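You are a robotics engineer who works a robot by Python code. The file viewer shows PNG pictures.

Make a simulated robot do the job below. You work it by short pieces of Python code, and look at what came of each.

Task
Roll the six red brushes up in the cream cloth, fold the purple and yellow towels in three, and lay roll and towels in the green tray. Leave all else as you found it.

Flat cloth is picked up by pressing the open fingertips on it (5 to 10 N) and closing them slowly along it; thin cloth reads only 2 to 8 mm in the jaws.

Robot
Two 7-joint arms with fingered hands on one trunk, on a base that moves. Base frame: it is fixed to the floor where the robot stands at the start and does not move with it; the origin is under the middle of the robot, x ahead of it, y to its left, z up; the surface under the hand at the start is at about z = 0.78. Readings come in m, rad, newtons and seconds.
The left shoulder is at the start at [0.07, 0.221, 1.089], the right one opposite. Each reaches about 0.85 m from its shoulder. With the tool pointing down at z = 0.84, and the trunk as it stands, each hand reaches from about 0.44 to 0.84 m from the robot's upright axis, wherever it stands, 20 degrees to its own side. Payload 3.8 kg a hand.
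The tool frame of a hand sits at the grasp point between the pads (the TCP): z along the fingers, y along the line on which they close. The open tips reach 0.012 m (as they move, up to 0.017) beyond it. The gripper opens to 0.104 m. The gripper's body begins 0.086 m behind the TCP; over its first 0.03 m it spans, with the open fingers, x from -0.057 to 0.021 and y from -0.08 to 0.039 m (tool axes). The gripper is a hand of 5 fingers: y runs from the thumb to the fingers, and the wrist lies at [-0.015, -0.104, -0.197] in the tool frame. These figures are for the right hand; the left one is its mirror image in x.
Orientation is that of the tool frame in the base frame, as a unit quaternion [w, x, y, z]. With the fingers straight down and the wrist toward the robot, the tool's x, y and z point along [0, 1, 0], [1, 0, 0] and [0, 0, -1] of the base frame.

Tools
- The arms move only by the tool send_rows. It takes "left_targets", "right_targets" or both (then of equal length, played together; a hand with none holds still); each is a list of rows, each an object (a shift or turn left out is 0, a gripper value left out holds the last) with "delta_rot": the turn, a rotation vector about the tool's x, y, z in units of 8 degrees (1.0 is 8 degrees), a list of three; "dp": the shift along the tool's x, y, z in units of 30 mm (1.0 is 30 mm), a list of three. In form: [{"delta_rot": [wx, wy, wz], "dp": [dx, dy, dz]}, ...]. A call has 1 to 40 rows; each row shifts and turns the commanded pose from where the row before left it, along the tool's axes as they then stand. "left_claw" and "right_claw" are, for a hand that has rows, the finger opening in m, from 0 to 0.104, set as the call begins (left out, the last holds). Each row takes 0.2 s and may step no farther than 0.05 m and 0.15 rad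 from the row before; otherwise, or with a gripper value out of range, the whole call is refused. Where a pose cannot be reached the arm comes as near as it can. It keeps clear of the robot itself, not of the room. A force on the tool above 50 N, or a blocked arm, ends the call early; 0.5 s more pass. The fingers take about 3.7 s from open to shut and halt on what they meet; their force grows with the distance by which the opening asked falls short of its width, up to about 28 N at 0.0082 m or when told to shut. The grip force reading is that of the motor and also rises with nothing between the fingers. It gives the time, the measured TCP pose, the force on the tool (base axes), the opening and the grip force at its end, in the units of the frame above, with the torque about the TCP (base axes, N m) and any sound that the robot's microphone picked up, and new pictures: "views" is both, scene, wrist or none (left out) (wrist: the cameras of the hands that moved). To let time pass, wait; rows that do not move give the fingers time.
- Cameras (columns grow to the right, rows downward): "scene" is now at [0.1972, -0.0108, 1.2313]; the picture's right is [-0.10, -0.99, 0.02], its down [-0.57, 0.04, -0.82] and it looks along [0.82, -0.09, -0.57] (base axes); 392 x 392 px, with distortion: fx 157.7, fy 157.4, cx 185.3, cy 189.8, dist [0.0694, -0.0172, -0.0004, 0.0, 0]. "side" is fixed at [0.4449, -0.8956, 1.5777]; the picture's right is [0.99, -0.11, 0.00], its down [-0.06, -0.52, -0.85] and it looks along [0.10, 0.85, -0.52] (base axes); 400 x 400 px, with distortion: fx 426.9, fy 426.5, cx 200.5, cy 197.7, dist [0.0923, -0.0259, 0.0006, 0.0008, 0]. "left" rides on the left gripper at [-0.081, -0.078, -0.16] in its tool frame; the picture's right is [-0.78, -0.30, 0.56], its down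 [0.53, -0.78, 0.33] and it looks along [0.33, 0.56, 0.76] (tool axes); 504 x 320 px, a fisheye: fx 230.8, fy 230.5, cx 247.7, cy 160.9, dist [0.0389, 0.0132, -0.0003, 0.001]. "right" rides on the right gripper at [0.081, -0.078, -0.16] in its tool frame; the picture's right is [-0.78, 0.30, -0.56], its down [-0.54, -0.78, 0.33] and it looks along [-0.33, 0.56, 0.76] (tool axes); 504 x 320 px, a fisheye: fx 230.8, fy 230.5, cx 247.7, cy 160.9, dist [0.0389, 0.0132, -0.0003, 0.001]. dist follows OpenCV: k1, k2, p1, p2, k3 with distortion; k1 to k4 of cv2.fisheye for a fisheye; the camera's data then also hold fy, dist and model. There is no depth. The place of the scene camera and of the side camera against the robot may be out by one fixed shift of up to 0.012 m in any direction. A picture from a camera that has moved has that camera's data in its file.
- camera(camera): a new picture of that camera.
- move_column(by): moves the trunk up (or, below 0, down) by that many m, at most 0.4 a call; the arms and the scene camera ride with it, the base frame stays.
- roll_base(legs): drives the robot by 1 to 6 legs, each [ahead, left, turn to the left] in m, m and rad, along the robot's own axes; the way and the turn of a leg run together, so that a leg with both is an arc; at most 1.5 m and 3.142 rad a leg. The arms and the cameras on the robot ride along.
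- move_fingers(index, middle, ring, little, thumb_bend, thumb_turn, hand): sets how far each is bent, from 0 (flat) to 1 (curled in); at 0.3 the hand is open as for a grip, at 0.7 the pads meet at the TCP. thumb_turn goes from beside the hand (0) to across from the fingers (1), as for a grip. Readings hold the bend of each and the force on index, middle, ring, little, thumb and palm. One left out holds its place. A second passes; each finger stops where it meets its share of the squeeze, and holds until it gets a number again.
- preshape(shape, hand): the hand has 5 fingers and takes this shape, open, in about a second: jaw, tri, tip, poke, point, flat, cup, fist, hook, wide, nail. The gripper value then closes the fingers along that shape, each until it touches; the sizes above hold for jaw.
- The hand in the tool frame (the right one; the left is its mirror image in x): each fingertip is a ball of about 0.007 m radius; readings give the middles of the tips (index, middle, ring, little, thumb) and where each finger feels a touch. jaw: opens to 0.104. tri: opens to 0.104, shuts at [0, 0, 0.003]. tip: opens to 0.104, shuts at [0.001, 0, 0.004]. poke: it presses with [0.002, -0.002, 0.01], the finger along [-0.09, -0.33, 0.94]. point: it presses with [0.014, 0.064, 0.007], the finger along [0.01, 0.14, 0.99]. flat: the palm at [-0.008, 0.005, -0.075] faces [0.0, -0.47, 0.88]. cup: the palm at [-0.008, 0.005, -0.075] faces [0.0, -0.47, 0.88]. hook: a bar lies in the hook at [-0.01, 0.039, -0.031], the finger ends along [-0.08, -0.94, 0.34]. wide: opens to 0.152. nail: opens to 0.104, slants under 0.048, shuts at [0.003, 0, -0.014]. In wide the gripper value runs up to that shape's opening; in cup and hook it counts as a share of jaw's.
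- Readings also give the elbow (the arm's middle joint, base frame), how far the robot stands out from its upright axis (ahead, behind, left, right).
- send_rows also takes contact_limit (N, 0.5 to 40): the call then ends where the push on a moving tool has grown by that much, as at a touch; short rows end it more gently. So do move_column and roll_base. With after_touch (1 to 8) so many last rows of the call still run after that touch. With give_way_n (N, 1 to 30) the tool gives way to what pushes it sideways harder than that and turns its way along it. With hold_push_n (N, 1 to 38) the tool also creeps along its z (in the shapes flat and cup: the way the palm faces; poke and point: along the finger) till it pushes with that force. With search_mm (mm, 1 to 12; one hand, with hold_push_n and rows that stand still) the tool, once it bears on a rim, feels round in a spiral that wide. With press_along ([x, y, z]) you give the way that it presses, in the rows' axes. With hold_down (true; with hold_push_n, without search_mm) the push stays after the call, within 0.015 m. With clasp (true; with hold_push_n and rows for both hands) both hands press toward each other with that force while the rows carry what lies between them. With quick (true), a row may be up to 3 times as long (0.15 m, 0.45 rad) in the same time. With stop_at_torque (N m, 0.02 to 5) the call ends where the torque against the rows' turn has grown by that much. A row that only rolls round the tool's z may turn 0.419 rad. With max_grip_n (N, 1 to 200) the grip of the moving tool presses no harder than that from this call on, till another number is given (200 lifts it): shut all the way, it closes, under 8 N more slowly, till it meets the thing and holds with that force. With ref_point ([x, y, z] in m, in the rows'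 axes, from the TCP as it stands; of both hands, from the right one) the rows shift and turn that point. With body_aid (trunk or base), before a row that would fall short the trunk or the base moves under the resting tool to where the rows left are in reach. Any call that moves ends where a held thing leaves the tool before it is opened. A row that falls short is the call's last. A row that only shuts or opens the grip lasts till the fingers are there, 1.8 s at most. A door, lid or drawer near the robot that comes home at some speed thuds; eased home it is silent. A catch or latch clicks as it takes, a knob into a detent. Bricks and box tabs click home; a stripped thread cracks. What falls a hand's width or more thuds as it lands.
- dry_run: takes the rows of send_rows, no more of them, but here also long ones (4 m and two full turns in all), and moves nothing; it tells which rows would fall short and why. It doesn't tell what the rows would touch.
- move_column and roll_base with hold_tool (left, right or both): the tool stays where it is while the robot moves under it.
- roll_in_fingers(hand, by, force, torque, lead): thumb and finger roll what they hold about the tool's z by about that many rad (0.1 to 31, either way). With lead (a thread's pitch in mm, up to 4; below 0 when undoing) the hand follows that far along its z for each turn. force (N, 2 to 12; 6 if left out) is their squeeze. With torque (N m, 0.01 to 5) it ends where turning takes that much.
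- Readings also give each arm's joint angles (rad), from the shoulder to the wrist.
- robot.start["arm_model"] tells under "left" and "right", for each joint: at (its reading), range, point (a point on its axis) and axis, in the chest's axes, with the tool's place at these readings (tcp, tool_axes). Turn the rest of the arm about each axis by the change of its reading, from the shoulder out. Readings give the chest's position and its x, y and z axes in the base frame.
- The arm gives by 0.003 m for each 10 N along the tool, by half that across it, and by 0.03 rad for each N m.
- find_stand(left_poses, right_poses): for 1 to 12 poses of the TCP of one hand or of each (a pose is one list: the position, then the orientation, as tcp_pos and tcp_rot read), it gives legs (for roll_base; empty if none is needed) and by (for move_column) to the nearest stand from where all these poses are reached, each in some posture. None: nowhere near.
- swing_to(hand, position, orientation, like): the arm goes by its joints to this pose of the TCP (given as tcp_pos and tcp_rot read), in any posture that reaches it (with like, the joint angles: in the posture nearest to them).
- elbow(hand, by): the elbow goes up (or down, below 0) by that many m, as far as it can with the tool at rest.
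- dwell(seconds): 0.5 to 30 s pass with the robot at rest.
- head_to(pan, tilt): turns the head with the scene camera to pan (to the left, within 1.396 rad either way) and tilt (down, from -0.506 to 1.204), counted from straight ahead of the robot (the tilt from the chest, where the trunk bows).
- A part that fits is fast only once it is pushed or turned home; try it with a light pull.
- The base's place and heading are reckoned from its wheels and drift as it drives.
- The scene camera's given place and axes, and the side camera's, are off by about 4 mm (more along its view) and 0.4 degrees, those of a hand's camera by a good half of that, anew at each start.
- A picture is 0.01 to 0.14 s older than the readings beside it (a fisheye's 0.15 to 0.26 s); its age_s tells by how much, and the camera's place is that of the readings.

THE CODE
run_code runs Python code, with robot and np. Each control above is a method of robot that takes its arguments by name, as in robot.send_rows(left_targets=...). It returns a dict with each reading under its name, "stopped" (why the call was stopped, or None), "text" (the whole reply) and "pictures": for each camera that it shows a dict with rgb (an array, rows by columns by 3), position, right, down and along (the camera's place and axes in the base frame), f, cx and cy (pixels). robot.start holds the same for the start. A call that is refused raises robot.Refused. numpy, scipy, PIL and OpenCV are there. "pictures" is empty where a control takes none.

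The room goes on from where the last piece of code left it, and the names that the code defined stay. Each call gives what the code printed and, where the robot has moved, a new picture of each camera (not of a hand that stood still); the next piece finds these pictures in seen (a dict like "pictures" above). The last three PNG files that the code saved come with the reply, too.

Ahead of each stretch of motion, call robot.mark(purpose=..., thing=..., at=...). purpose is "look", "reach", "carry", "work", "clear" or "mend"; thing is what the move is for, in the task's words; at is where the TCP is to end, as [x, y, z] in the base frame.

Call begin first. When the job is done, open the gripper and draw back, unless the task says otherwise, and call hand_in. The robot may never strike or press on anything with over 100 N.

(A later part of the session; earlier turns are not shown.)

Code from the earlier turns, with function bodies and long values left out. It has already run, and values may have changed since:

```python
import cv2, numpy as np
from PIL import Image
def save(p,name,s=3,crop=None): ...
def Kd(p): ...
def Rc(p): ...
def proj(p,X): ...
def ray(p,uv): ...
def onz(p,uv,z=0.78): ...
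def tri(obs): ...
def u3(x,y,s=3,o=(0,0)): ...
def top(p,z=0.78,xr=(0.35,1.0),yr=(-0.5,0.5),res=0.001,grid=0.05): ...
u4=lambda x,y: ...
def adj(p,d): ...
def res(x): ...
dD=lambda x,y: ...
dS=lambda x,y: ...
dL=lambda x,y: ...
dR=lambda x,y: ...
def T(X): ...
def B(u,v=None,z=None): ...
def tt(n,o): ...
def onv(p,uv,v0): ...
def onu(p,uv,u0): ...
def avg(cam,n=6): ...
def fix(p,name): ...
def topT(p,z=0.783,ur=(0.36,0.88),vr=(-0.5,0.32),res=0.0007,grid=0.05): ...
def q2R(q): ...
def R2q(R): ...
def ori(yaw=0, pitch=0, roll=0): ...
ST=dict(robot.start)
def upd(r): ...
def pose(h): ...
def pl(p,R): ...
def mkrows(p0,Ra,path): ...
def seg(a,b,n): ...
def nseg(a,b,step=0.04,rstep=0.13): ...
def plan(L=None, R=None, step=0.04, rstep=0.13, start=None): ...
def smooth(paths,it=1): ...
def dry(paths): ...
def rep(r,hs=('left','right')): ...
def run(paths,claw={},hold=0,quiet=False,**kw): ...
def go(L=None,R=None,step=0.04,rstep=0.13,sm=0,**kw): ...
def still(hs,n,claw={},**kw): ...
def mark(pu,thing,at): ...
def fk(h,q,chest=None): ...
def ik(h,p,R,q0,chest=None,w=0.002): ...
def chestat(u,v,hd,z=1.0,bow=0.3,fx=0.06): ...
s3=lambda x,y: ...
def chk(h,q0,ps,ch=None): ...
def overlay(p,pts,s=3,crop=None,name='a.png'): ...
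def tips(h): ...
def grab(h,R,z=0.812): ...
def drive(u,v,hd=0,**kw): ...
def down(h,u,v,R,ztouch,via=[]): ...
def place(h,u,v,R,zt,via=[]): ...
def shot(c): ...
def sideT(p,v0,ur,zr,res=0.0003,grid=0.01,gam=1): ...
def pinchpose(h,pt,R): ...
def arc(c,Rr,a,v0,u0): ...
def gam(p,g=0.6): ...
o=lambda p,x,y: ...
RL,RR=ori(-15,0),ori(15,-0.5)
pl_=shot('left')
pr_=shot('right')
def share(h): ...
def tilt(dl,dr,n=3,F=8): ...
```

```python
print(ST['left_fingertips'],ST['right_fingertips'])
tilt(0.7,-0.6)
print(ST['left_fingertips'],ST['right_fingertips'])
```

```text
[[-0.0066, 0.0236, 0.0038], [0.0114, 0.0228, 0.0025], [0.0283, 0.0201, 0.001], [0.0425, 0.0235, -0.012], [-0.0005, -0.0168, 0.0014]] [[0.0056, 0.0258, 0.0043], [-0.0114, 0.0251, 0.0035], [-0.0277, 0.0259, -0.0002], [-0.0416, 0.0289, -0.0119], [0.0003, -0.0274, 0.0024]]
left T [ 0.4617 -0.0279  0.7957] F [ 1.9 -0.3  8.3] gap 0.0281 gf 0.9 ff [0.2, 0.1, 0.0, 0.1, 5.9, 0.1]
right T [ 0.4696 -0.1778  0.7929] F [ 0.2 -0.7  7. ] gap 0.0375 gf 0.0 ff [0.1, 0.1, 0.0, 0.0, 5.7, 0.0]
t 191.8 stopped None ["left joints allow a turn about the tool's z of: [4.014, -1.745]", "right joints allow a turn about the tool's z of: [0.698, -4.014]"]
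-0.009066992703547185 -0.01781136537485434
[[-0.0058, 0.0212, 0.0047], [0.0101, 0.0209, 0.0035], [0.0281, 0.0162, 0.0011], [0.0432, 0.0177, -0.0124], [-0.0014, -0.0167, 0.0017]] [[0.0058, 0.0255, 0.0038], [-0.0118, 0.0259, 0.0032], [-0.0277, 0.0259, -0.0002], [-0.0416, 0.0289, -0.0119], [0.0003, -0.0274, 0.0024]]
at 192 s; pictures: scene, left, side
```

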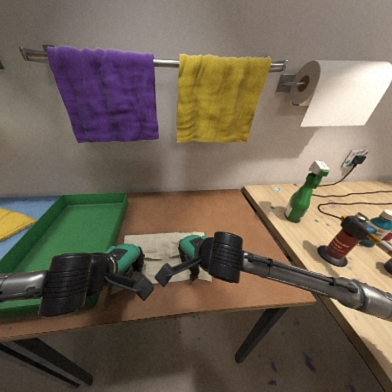

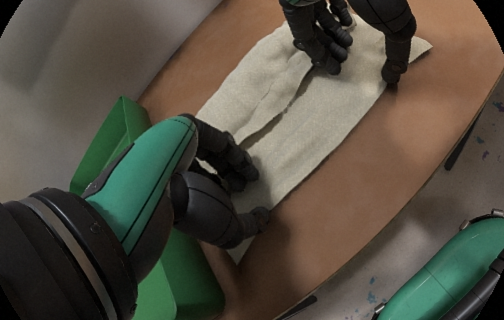

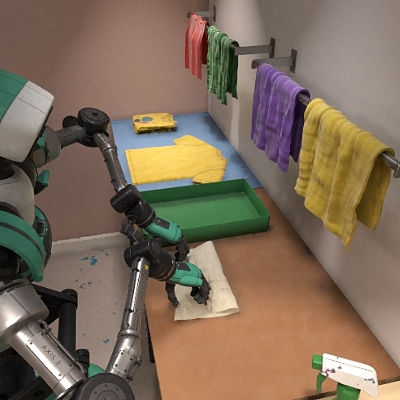

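```python
rows=[dict(delta_rot=[0.5/8,0,0])]+[dict(dp=[0,0,0])]*9
mark('work','cream cloth',(0.59,-0.035,0.805))
r=upd(robot.send_rows(left_targets=rows,right_targets=rows,left_claw=0.0,right_claw=0.0,hold_push_n=9,max_grip_n=200));rep(r)
print(ST['left_fingertips'],ST['right_fingertips'])
r=go(L=[((0.467,-0.028,0.822),RL)],R=[((0.473,-0.180,0.818),RR)],step=0.006)
save(shot('left'),'a.png',4,(200,20,504,300));save(shot('right'),'b.png',4,(20,20,324,300));save(shot('side'),'c.png',10,(150,220,270,330))
```

```text
left T [ 0.4614 -0.0282  0.7953] F [ 0.3 -0.2 11.1] gap 0.0012 gf 28.3 ff [9.2, 0.0, 0.0, 0.0, 0.0, 0.0]
right T [ 0.4683 -0.1775  0.7933] F [0.3 1.2 4.9] gap 0.0 gf 27.4 ff [0.1, 0.0, 0.1, 0.1, 0.0, 0.1]
t 194.3 stopped None ["left joints allow a turn about the tool's z of: [4.014, -1.745]", "right joints allow a turn about the tool's z of: [0.698, -4.014]"]
[[-0.014, 0.0071, 0.0025], [0.0107, 0.0042, 0.0021], [0.0284, 0.0029, 0.0009], [0.0423, 0.0054, -0.0121], [-0.0022, 0.0066, -0.0028]] [[0.0072, 0.0156, 0.004], [-0.0093, -0.005, 0.0016], [-0.0276, 0.0031, -0.0004], [-0.0425, 0.005, -0.0118], [0.003, 0.0095, -0.0003]]
left T [ 0.467  -0.0278  0.8166] F [-0.  -0.1 -0.1] gap 0.0005 gf 28.1 ff [0.0, 0.1, 0.1, 0.0, 0.0, 0.1]
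right T [ 0.4732 -0.1806  0.8144] F [-0.2  0.3 -0.3] gap 0.0 gf 7.2 ff [0.1, 0.0, 0.0, 0.1, 0.0, 0.0]
t 196.0 stopped None ["left joints allow a turn about the tool's z of: [4.014, -1.745]", "right joints allow a turn about the tool's z of: [0.698, -4.014]"]
at 199 s; pictures: scene, right, left, side, a.png, b.png, c.png
```

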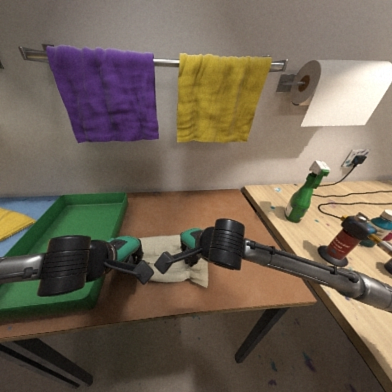

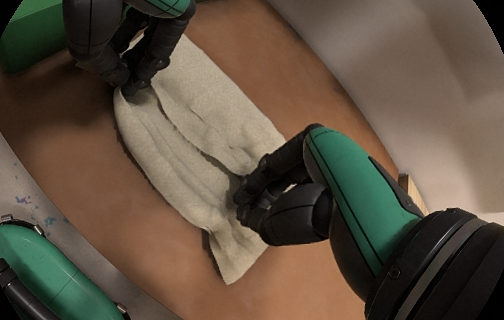

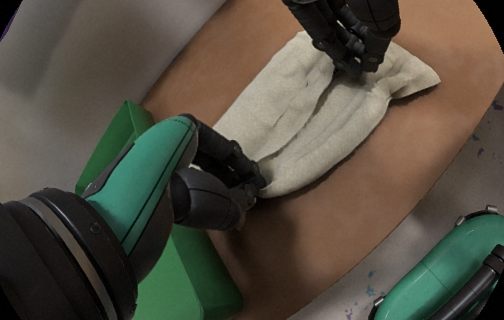

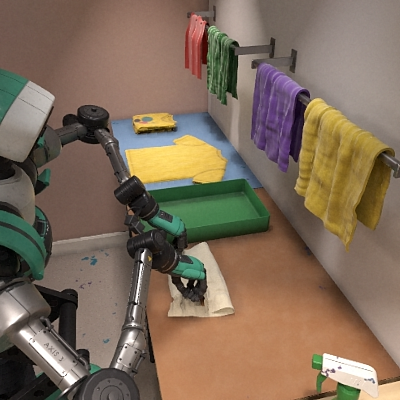

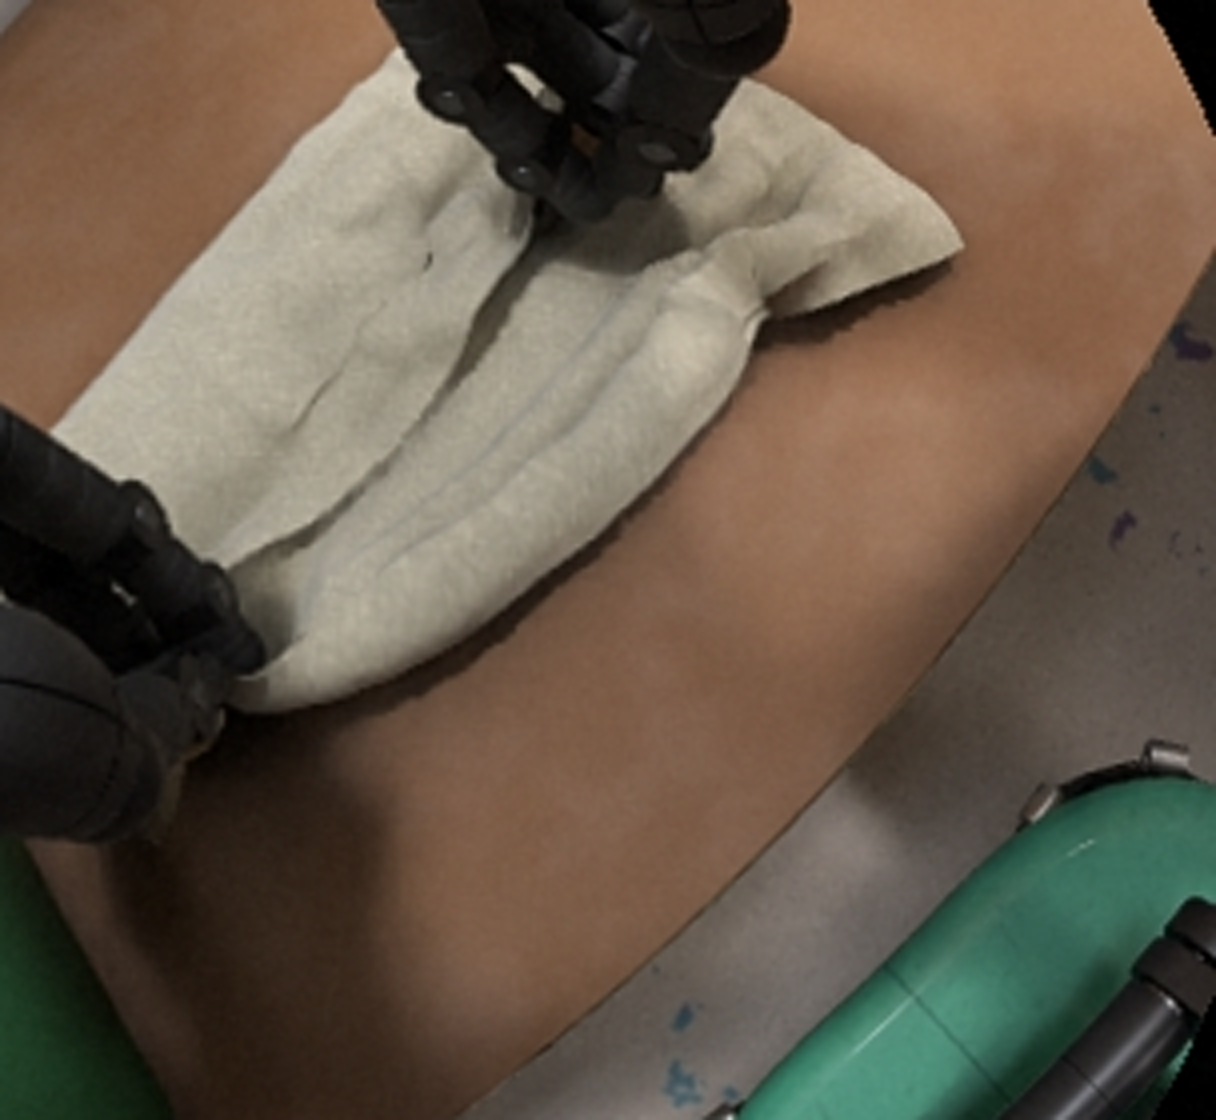

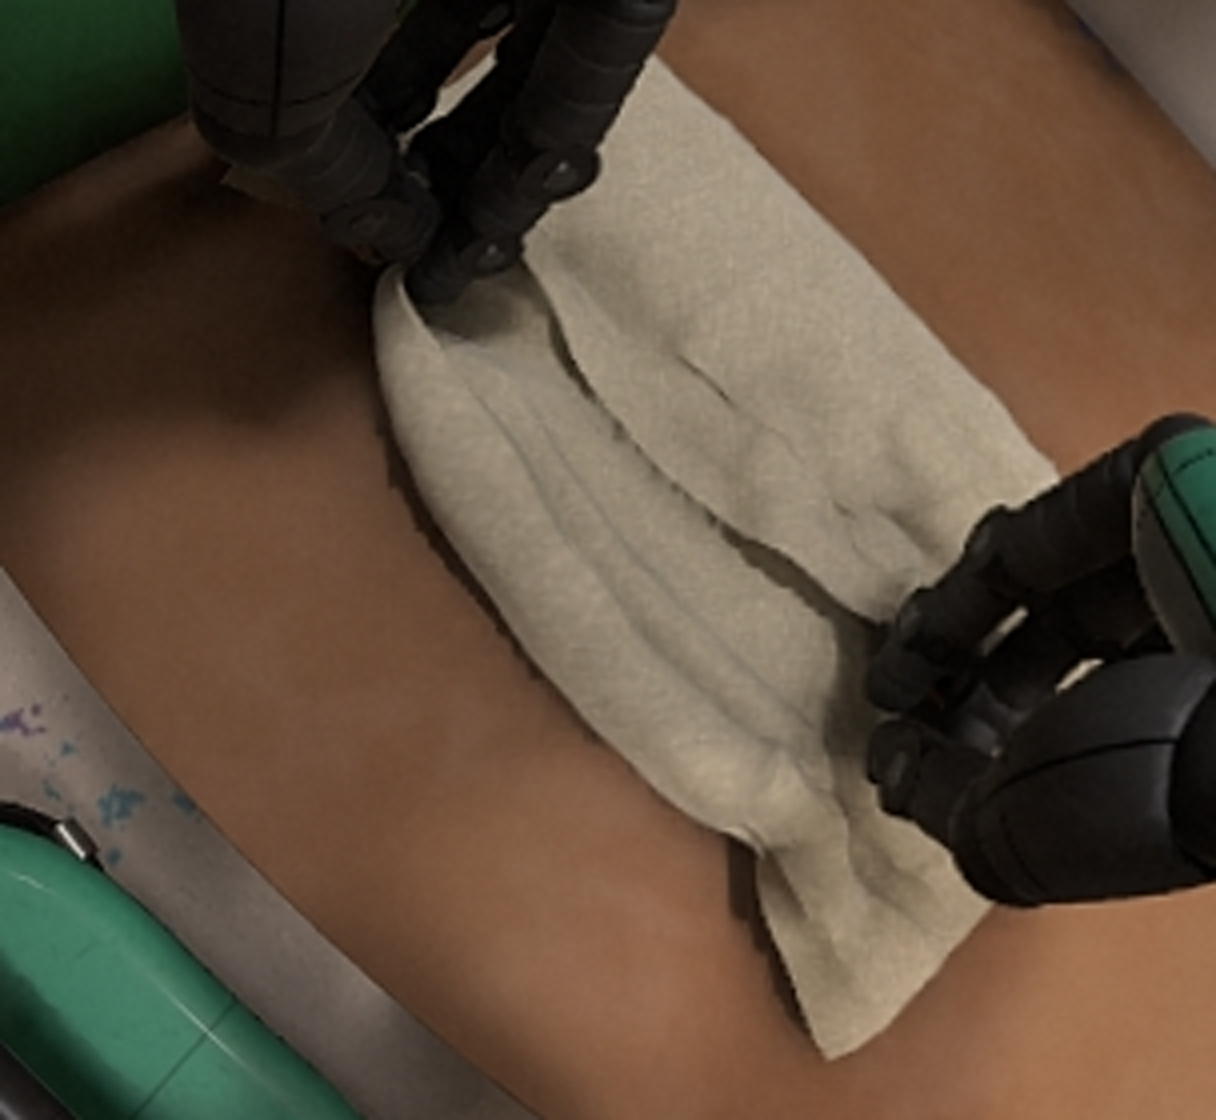

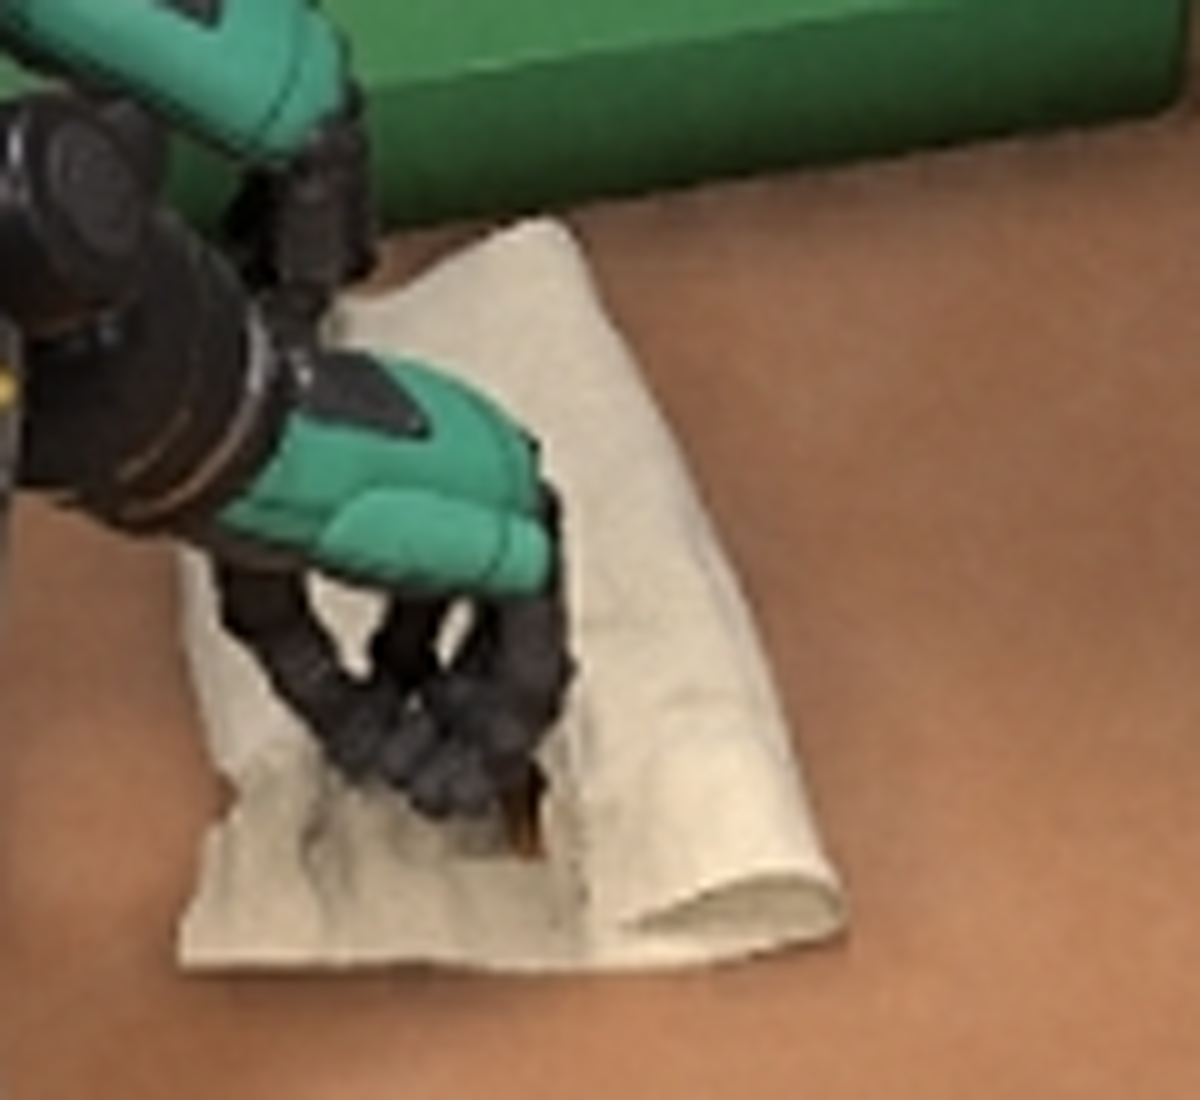

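```python
pl_=avg('left',3);pr_=avg('right',3)
Image.fromarray(np.vstack([topT(pl_,0.797,(0.40,0.61),(-0.28,0.06),0.0003,0.01),topT(pr_,0.792,(0.40,0.61),(-0.28,0.06),0.0003,0.01)])).save('a.png')
oL=lambda x,y:(pl_,u3(x,y,4,(200,20)));oR=lambda x,y:(pr_,u3(x,y,4,(20,20)))
tt('corner',[oL(963,245),oR(830,1058)]);tt('dent',[oL(765,315),oR(760,850)])
Ds=fix(avg('side',3),'side')
Image.fromarray(sideT(Ds,-0.245,(0.40,0.62),(0.76,0.87),0.0002,0.01)).save('b.png')
print(T(tips('left')))
```

```text
corner [ 0.4389 -0.1522  0.8114] table [ 0.416  -0.2067  0.8114] [0.0041, 0.0041]
dent [ 0.4607 -0.1156  0.8029] table [ 0.4423 -0.1732  0.8029] [0.0044, 0.0044]
[[ 0.4754 -0.0392  0.812 ]
 [ 0.4754 -0.0192  0.8139]
 [ 0.476  -0.0015  0.8151]
 [ 0.482   0.013   0.8282]
 [ 0.4743 -0.0299  0.8194]]
at 203 s; pictures: a.png, b.png
```

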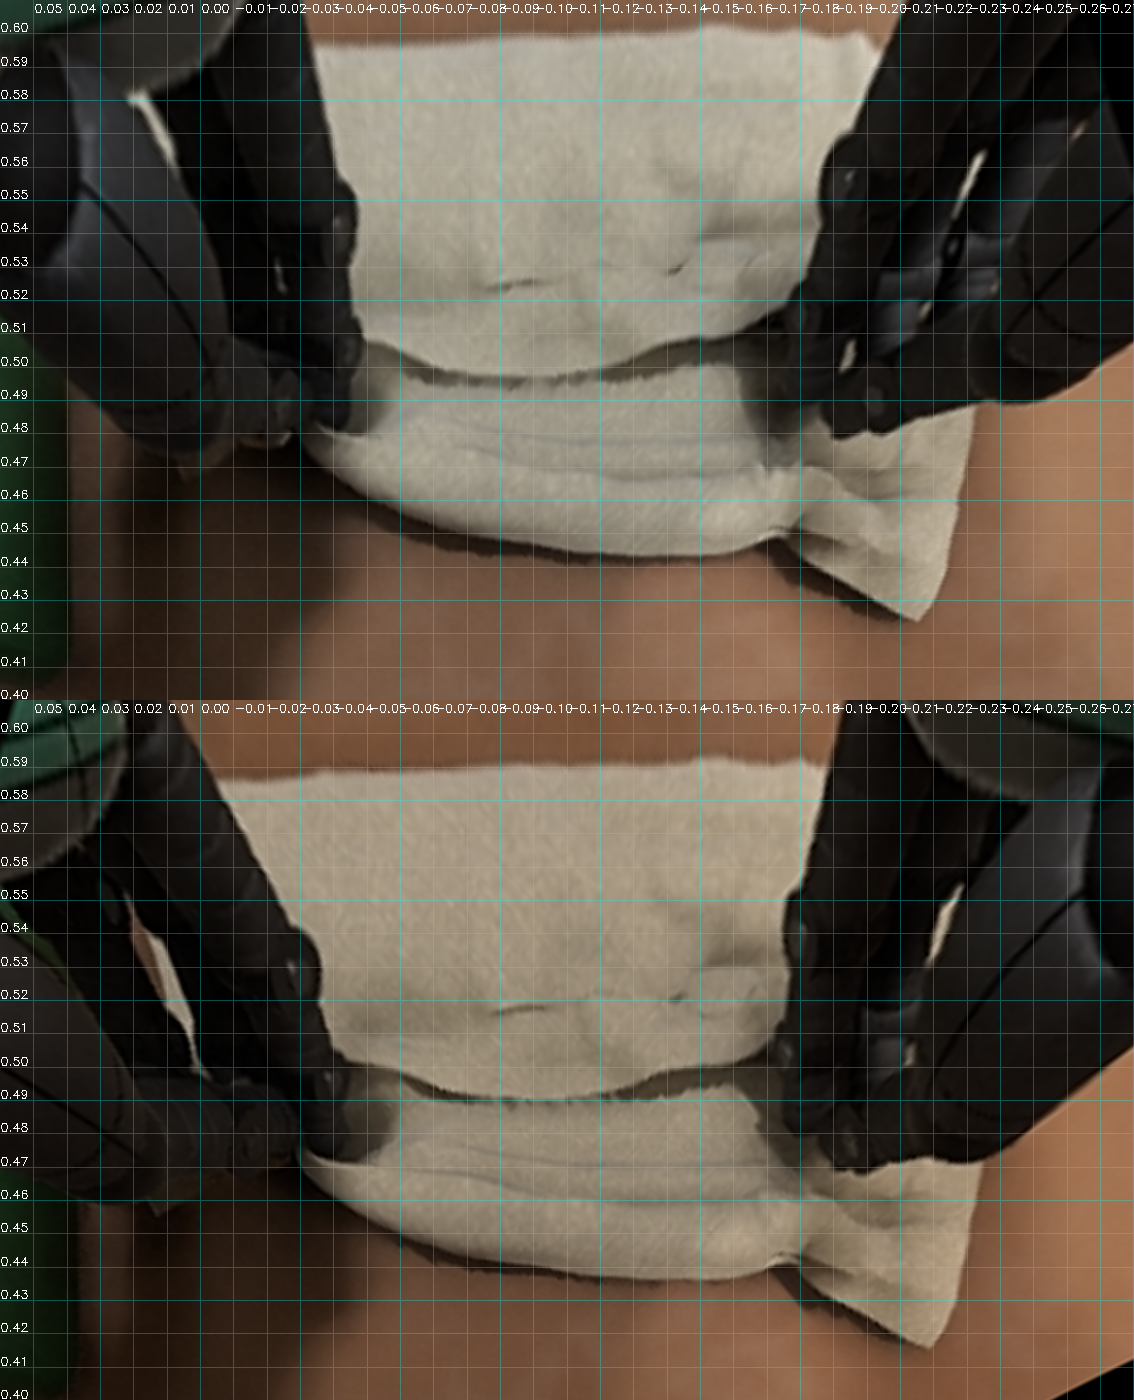

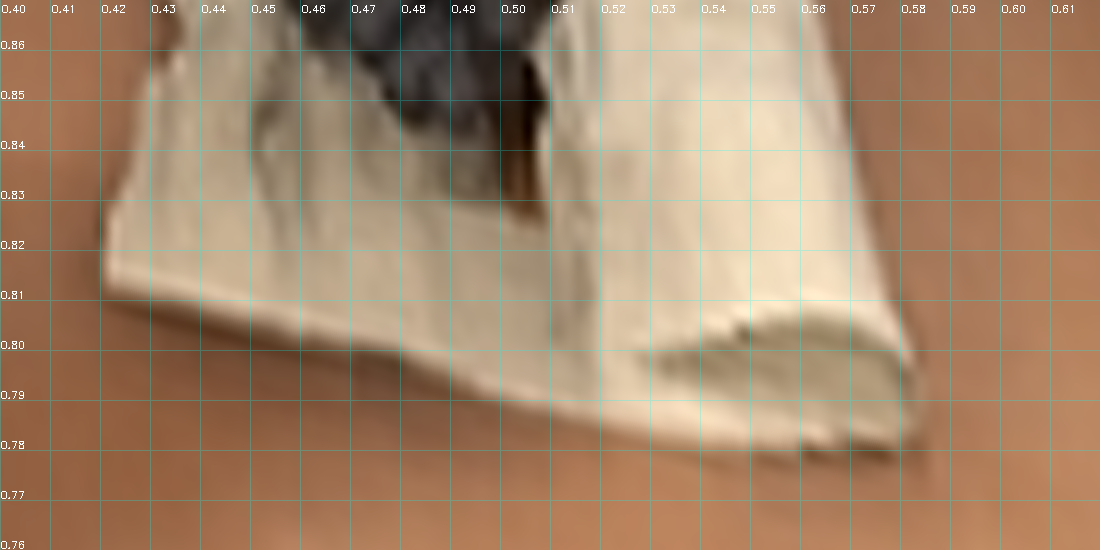

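```python
mark('work','cream cloth',(0.50,-0.025,0.84))
r=go(L=[((0.469,-0.028,0.822),RL),((0.481,-0.026,0.835),RL),((0.497,-0.024,0.841),RL)],R=[((0.470,-0.185,0.84),RR),((0.46,-0.195,0.855),ori(20,3)),((0.45,-0.20,0.865),ori(25,5))],step=0.008,claw={'right':0.035})
pl_=shot('left');pr_=shot('right')
save(pl_,'a.png',4,(200,20,504,300));save(pr_,'b.png',4,(20,20,324,300));save(shot('side'),'c.png',10,(150,220,270,330))
```

```text
left T [ 0.4964 -0.0241  0.8409] F [-0.1 -0.4 -0.2] gap 0.0005 gf 28.1 ff [0.1, 0.1, 0.0, 0.0, 0.0, 0.0]
right T [ 0.45   -0.1992  0.8643] F [ 0.   0.  -0.1] gap 0.0361 gf 0.2 ff [0.0, 0.0, 0.1, 0.0, 0.1, 0.1]
t 206.1 stopped None ["left joints allow a turn about the tool's z of: [3.84, -1.92]", "right joints allow a turn about the tool's z of: [1.745, -4.014]"]
at 206 s; pictures: scene, right, left, side, a.png, b.png, c.png
```

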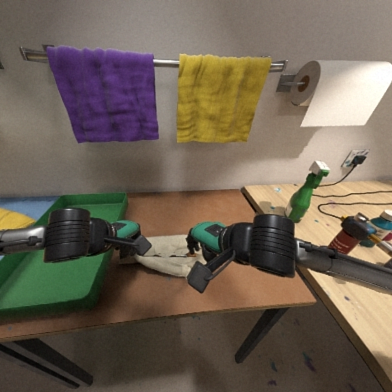

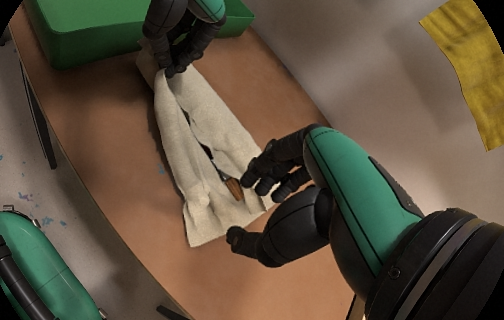

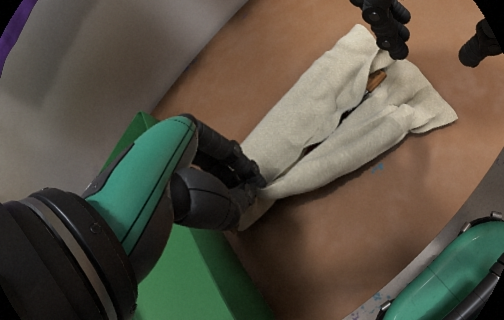

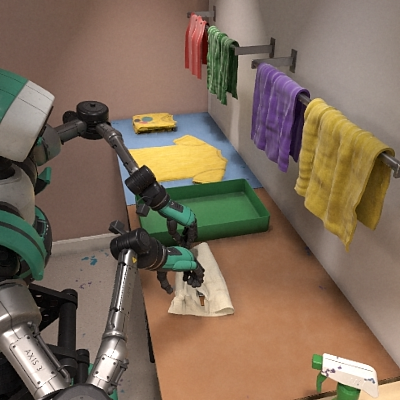

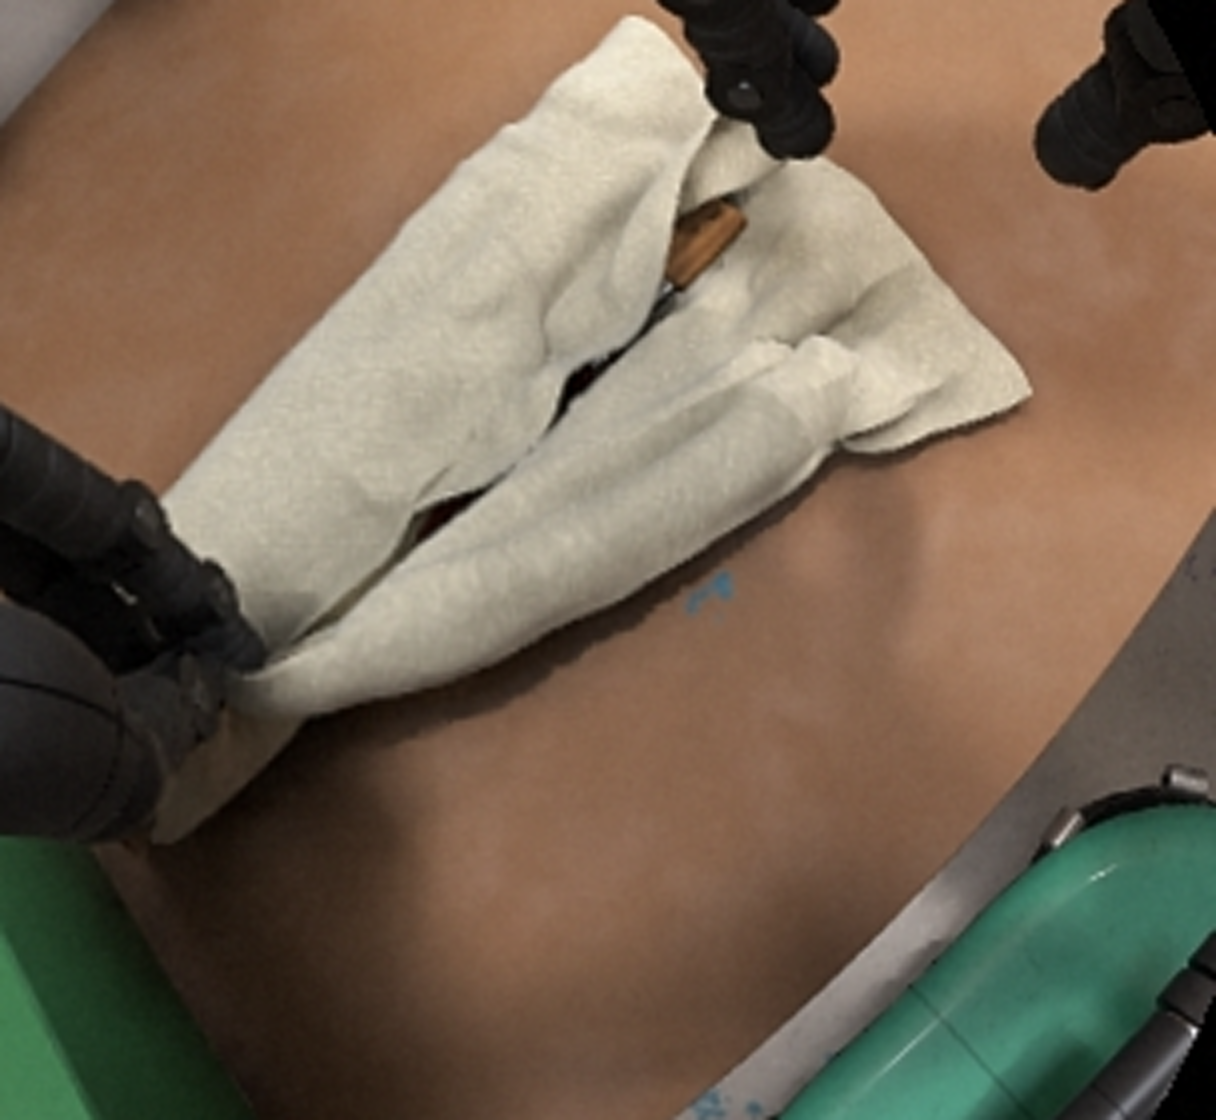

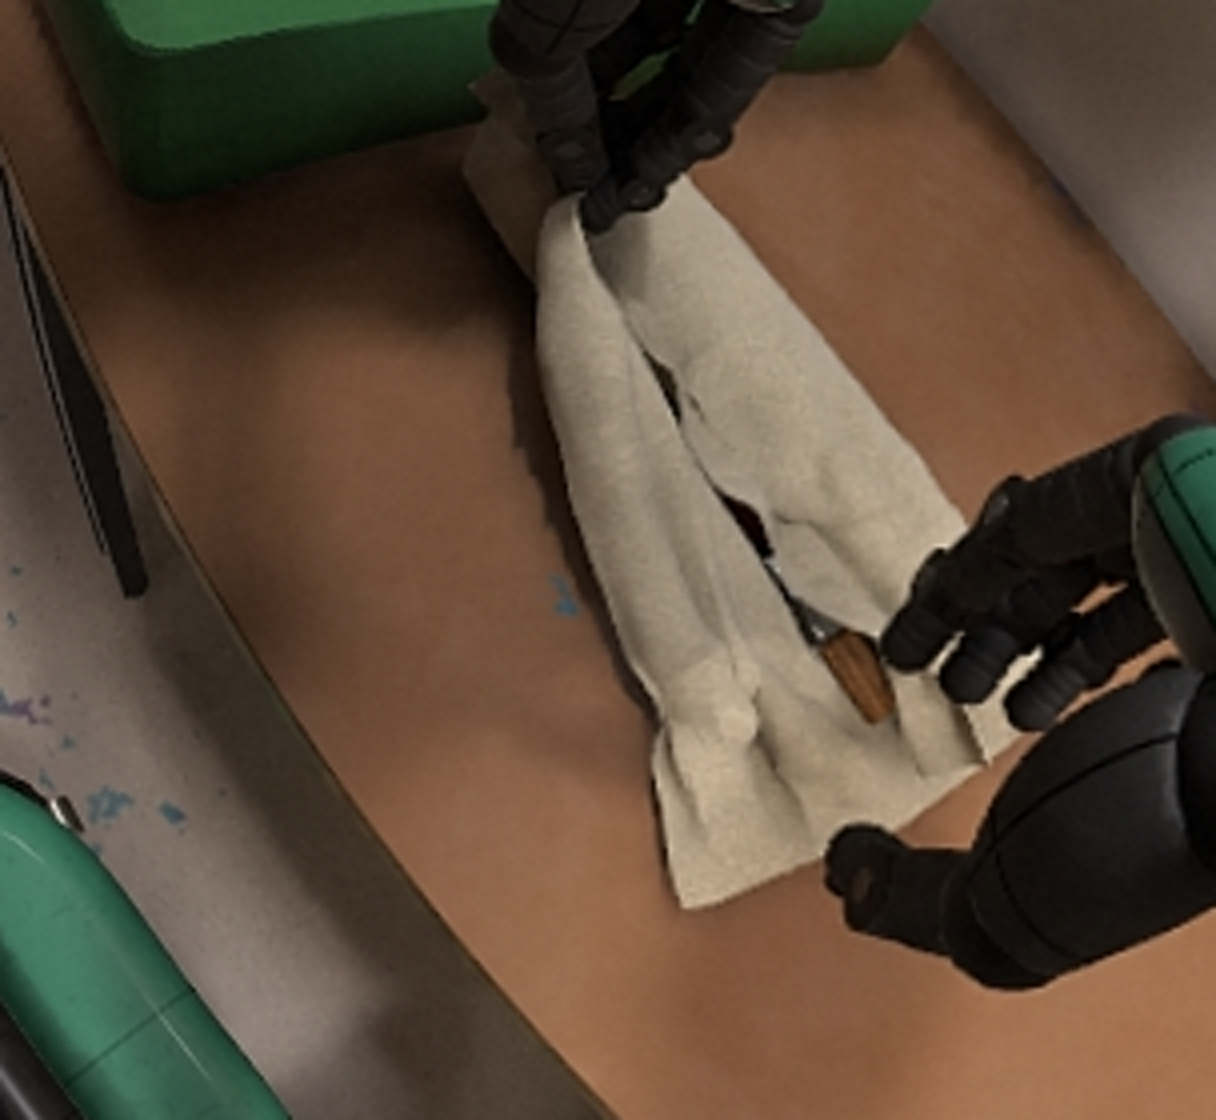

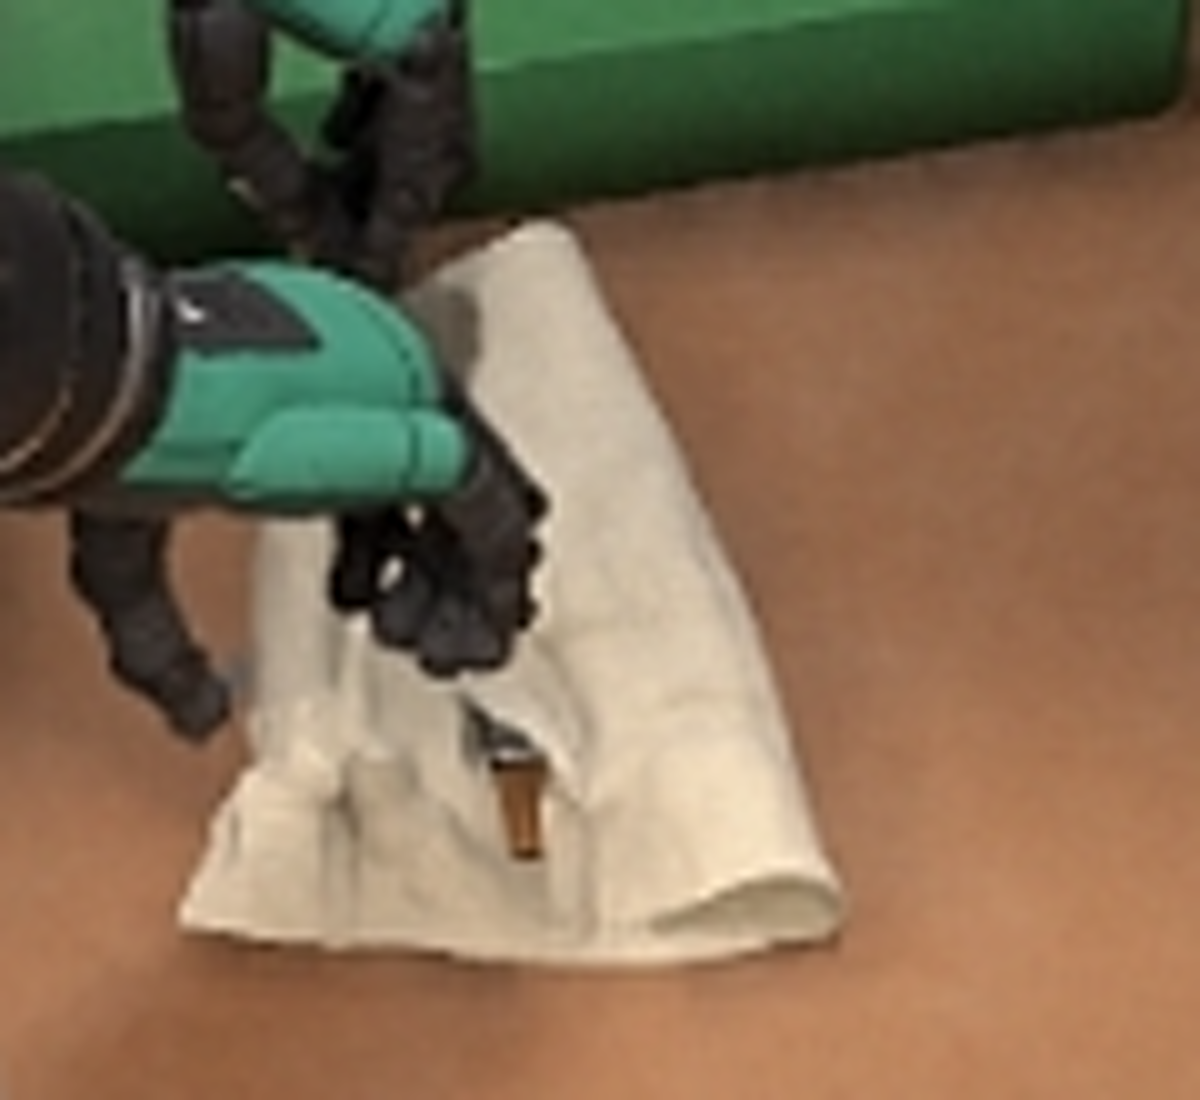

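```python
Ds=fix(avg('side',3),'side')
oL=lambda x,y:(pl_,u3(x,y,4,(200,20)));oR=lambda x,y:(pr_,u3(x,y,4,(20,20)));oD=lambda x,y:(Ds,u3(x,y,10,(150,220)))
tt('corner',[oL(1032,395),oR(683,909),oD(181,918)]);tt('corner LD',[oL(1032,395),oD(181,918)]);tt('corner RD',[oR(683,909),oD(181,918)]);tt('corner LR',[oL(1032,395),oR(683,909)])
tt('dent',[oL(840,443),oR(662,725),oD(250,765)]);tt('dent LR',[oL(840,443),oR(662,725)])
tt('ridge',[oL(820,340),oR(755,725),oD(325,785)])
tt('tip',[oL(738,212),oR(878,720),oD(527,857)]);tt('tip LR',[oL(738,212),oR(878,720)])
tt('spot',[oL(712,593),oR(563,597)])
save(gam(Ds,1.5),'a.png',14,(160,275,245,325))
```

```text
corner [ 0.4476 -0.1535  0.7874] table [ 0.4245 -0.2091  0.7874] [0.0033, 0.006, 0.003]
corner LD [ 0.4502 -0.1526  0.7893] table [ 0.4272 -0.2086  0.7893] [0.0004, 0.0004]
corner RD [ 0.4459 -0.1535  0.7874] table [ 0.4228 -0.2089  0.7874] [0.0044, 0.0044]
corner LR [ 0.4497 -0.158   0.776 ] table [ 0.426  -0.2139  0.776 ] [0.0039, 0.0039]
dent [ 0.4689 -0.1092  0.792 ] table [ 0.4512 -0.1679  0.792 ] [0.0045, 0.0059, 0.002]
dent LR [ 0.4735 -0.1119  0.7791] table [ 0.4554 -0.1712  0.7791] [0.0043, 0.0043]
ridge [ 0.4883 -0.123   0.7982] table [ 0.4687 -0.184   0.7982] [0.0046, 0.0042, 0.0011]
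tip [ 0.5357 -0.1427  0.7876] table [ 0.5132 -0.2096  0.7876] [0.0049, 0.0055, 0.0011]
tip LR [ 0.5417 -0.1459  0.7785] table [ 0.5188 -0.2135  0.7785] [0.0048, 0.0048]
spot [ 0.4701 -0.0645  0.7704] table [ 0.4581 -0.1237  0.7704] [0.0036, 0.0036]
at 206 s; pictures: a.png
```

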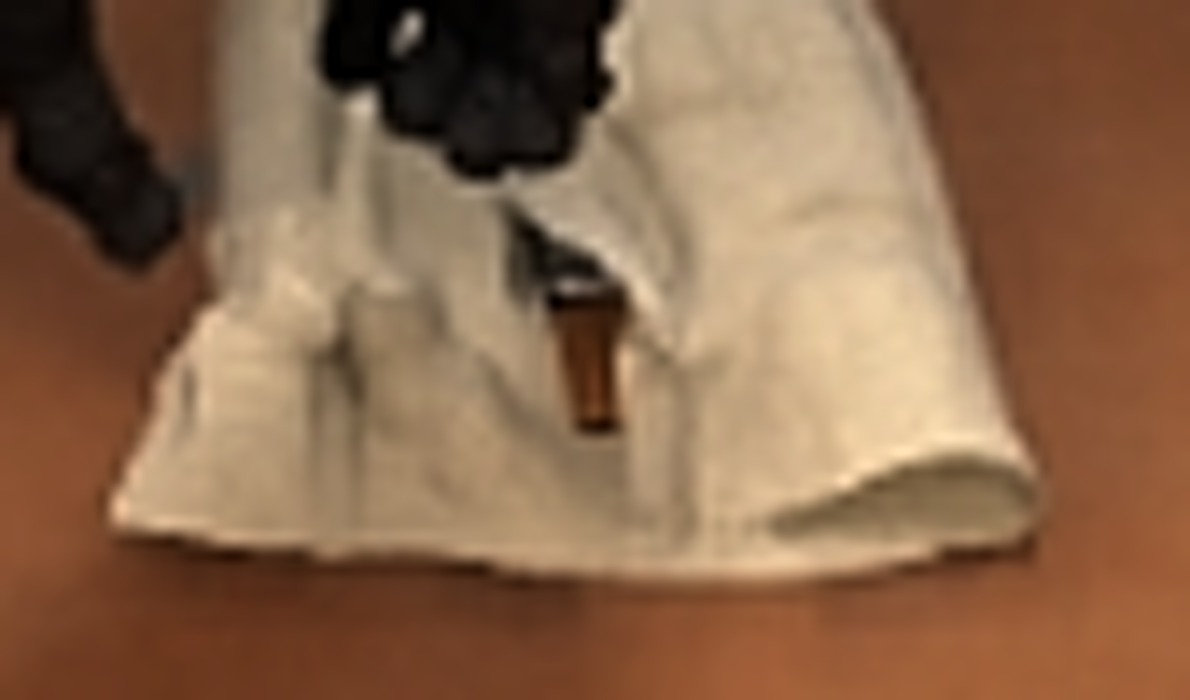

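```python
mark('mend','cream cloth',(0.466,-0.19,0.793))
RR=ori(12,-0.3)
go(R=[((0.464,-0.188,0.825),RR,0.02),((0.464,-0.188,0.797),RR,0.01)],claw={'right':0.042},quiet=True)
r=still(['right'],4,hold_push_n=7);print(share('right'),T(tips('right')))
r=still(['right'],8,claw={'right':0.0},hold_push_n=7,max_grip_n=15)
print(ST['right_fingertips'])
r=go(R=[((0.468,-0.192,0.815),RR)],step=0.005)
save(shot('left'),'a.png',4,(200,20,504,300));save(shot('side'),'c.png',10,(150,220,270,330))
```

```text
right T [ 0.4643 -0.1881  0.793 ] F [-0.2 -0.3  8.1] gap 0.0414 gf 0.0 ff [0.7, 0.0, 0.1, 0.1, 0.0, 0.0]
t 208.8 stopped None ["right joints allow a turn about the tool's z of: [0.698, -4.014]"]
8.314360612939558e-05 [[ 0.4899 -0.1765  0.7887]
 [ 0.493  -0.1931  0.7893]
 [ 0.4973 -0.21    0.7932]
 [ 0.5038 -0.2232  0.805 ]
 [ 0.4357 -0.1952  0.79  ]]
right T [ 0.4639 -0.1878  0.7934] F [0.3 1.3 6.4] gap 0.0 gf 14.5 ff [0.0, 0.1, 0.0, 0.0, 0.0, 0.1]
t 212.9 stopped None ["right joints allow a turn about the tool's z of: [0.698, -4.014]"]
[[0.006, 0.0053, 0.0047], [-0.0123, 0.0032, 0.0043], [-0.0275, -0.0004, 0.0004], [-0.0429, 0.0012, -0.012], [-0.0012, -0.0079, 0.0027]]
right T [ 0.468  -0.1926  0.8113] F [ 0.4  1.2 -0.3] gap 0.0 gf 14.9 ff [0.1, 0.0, 0.0, 0.1, 0.0, 0.0]
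t 214.4 stopped None ["right joints allow a turn about the tool's z of: [1.745, -4.014]"]
at 216 s; pictures: scene, right, side, a.png, c.png
```

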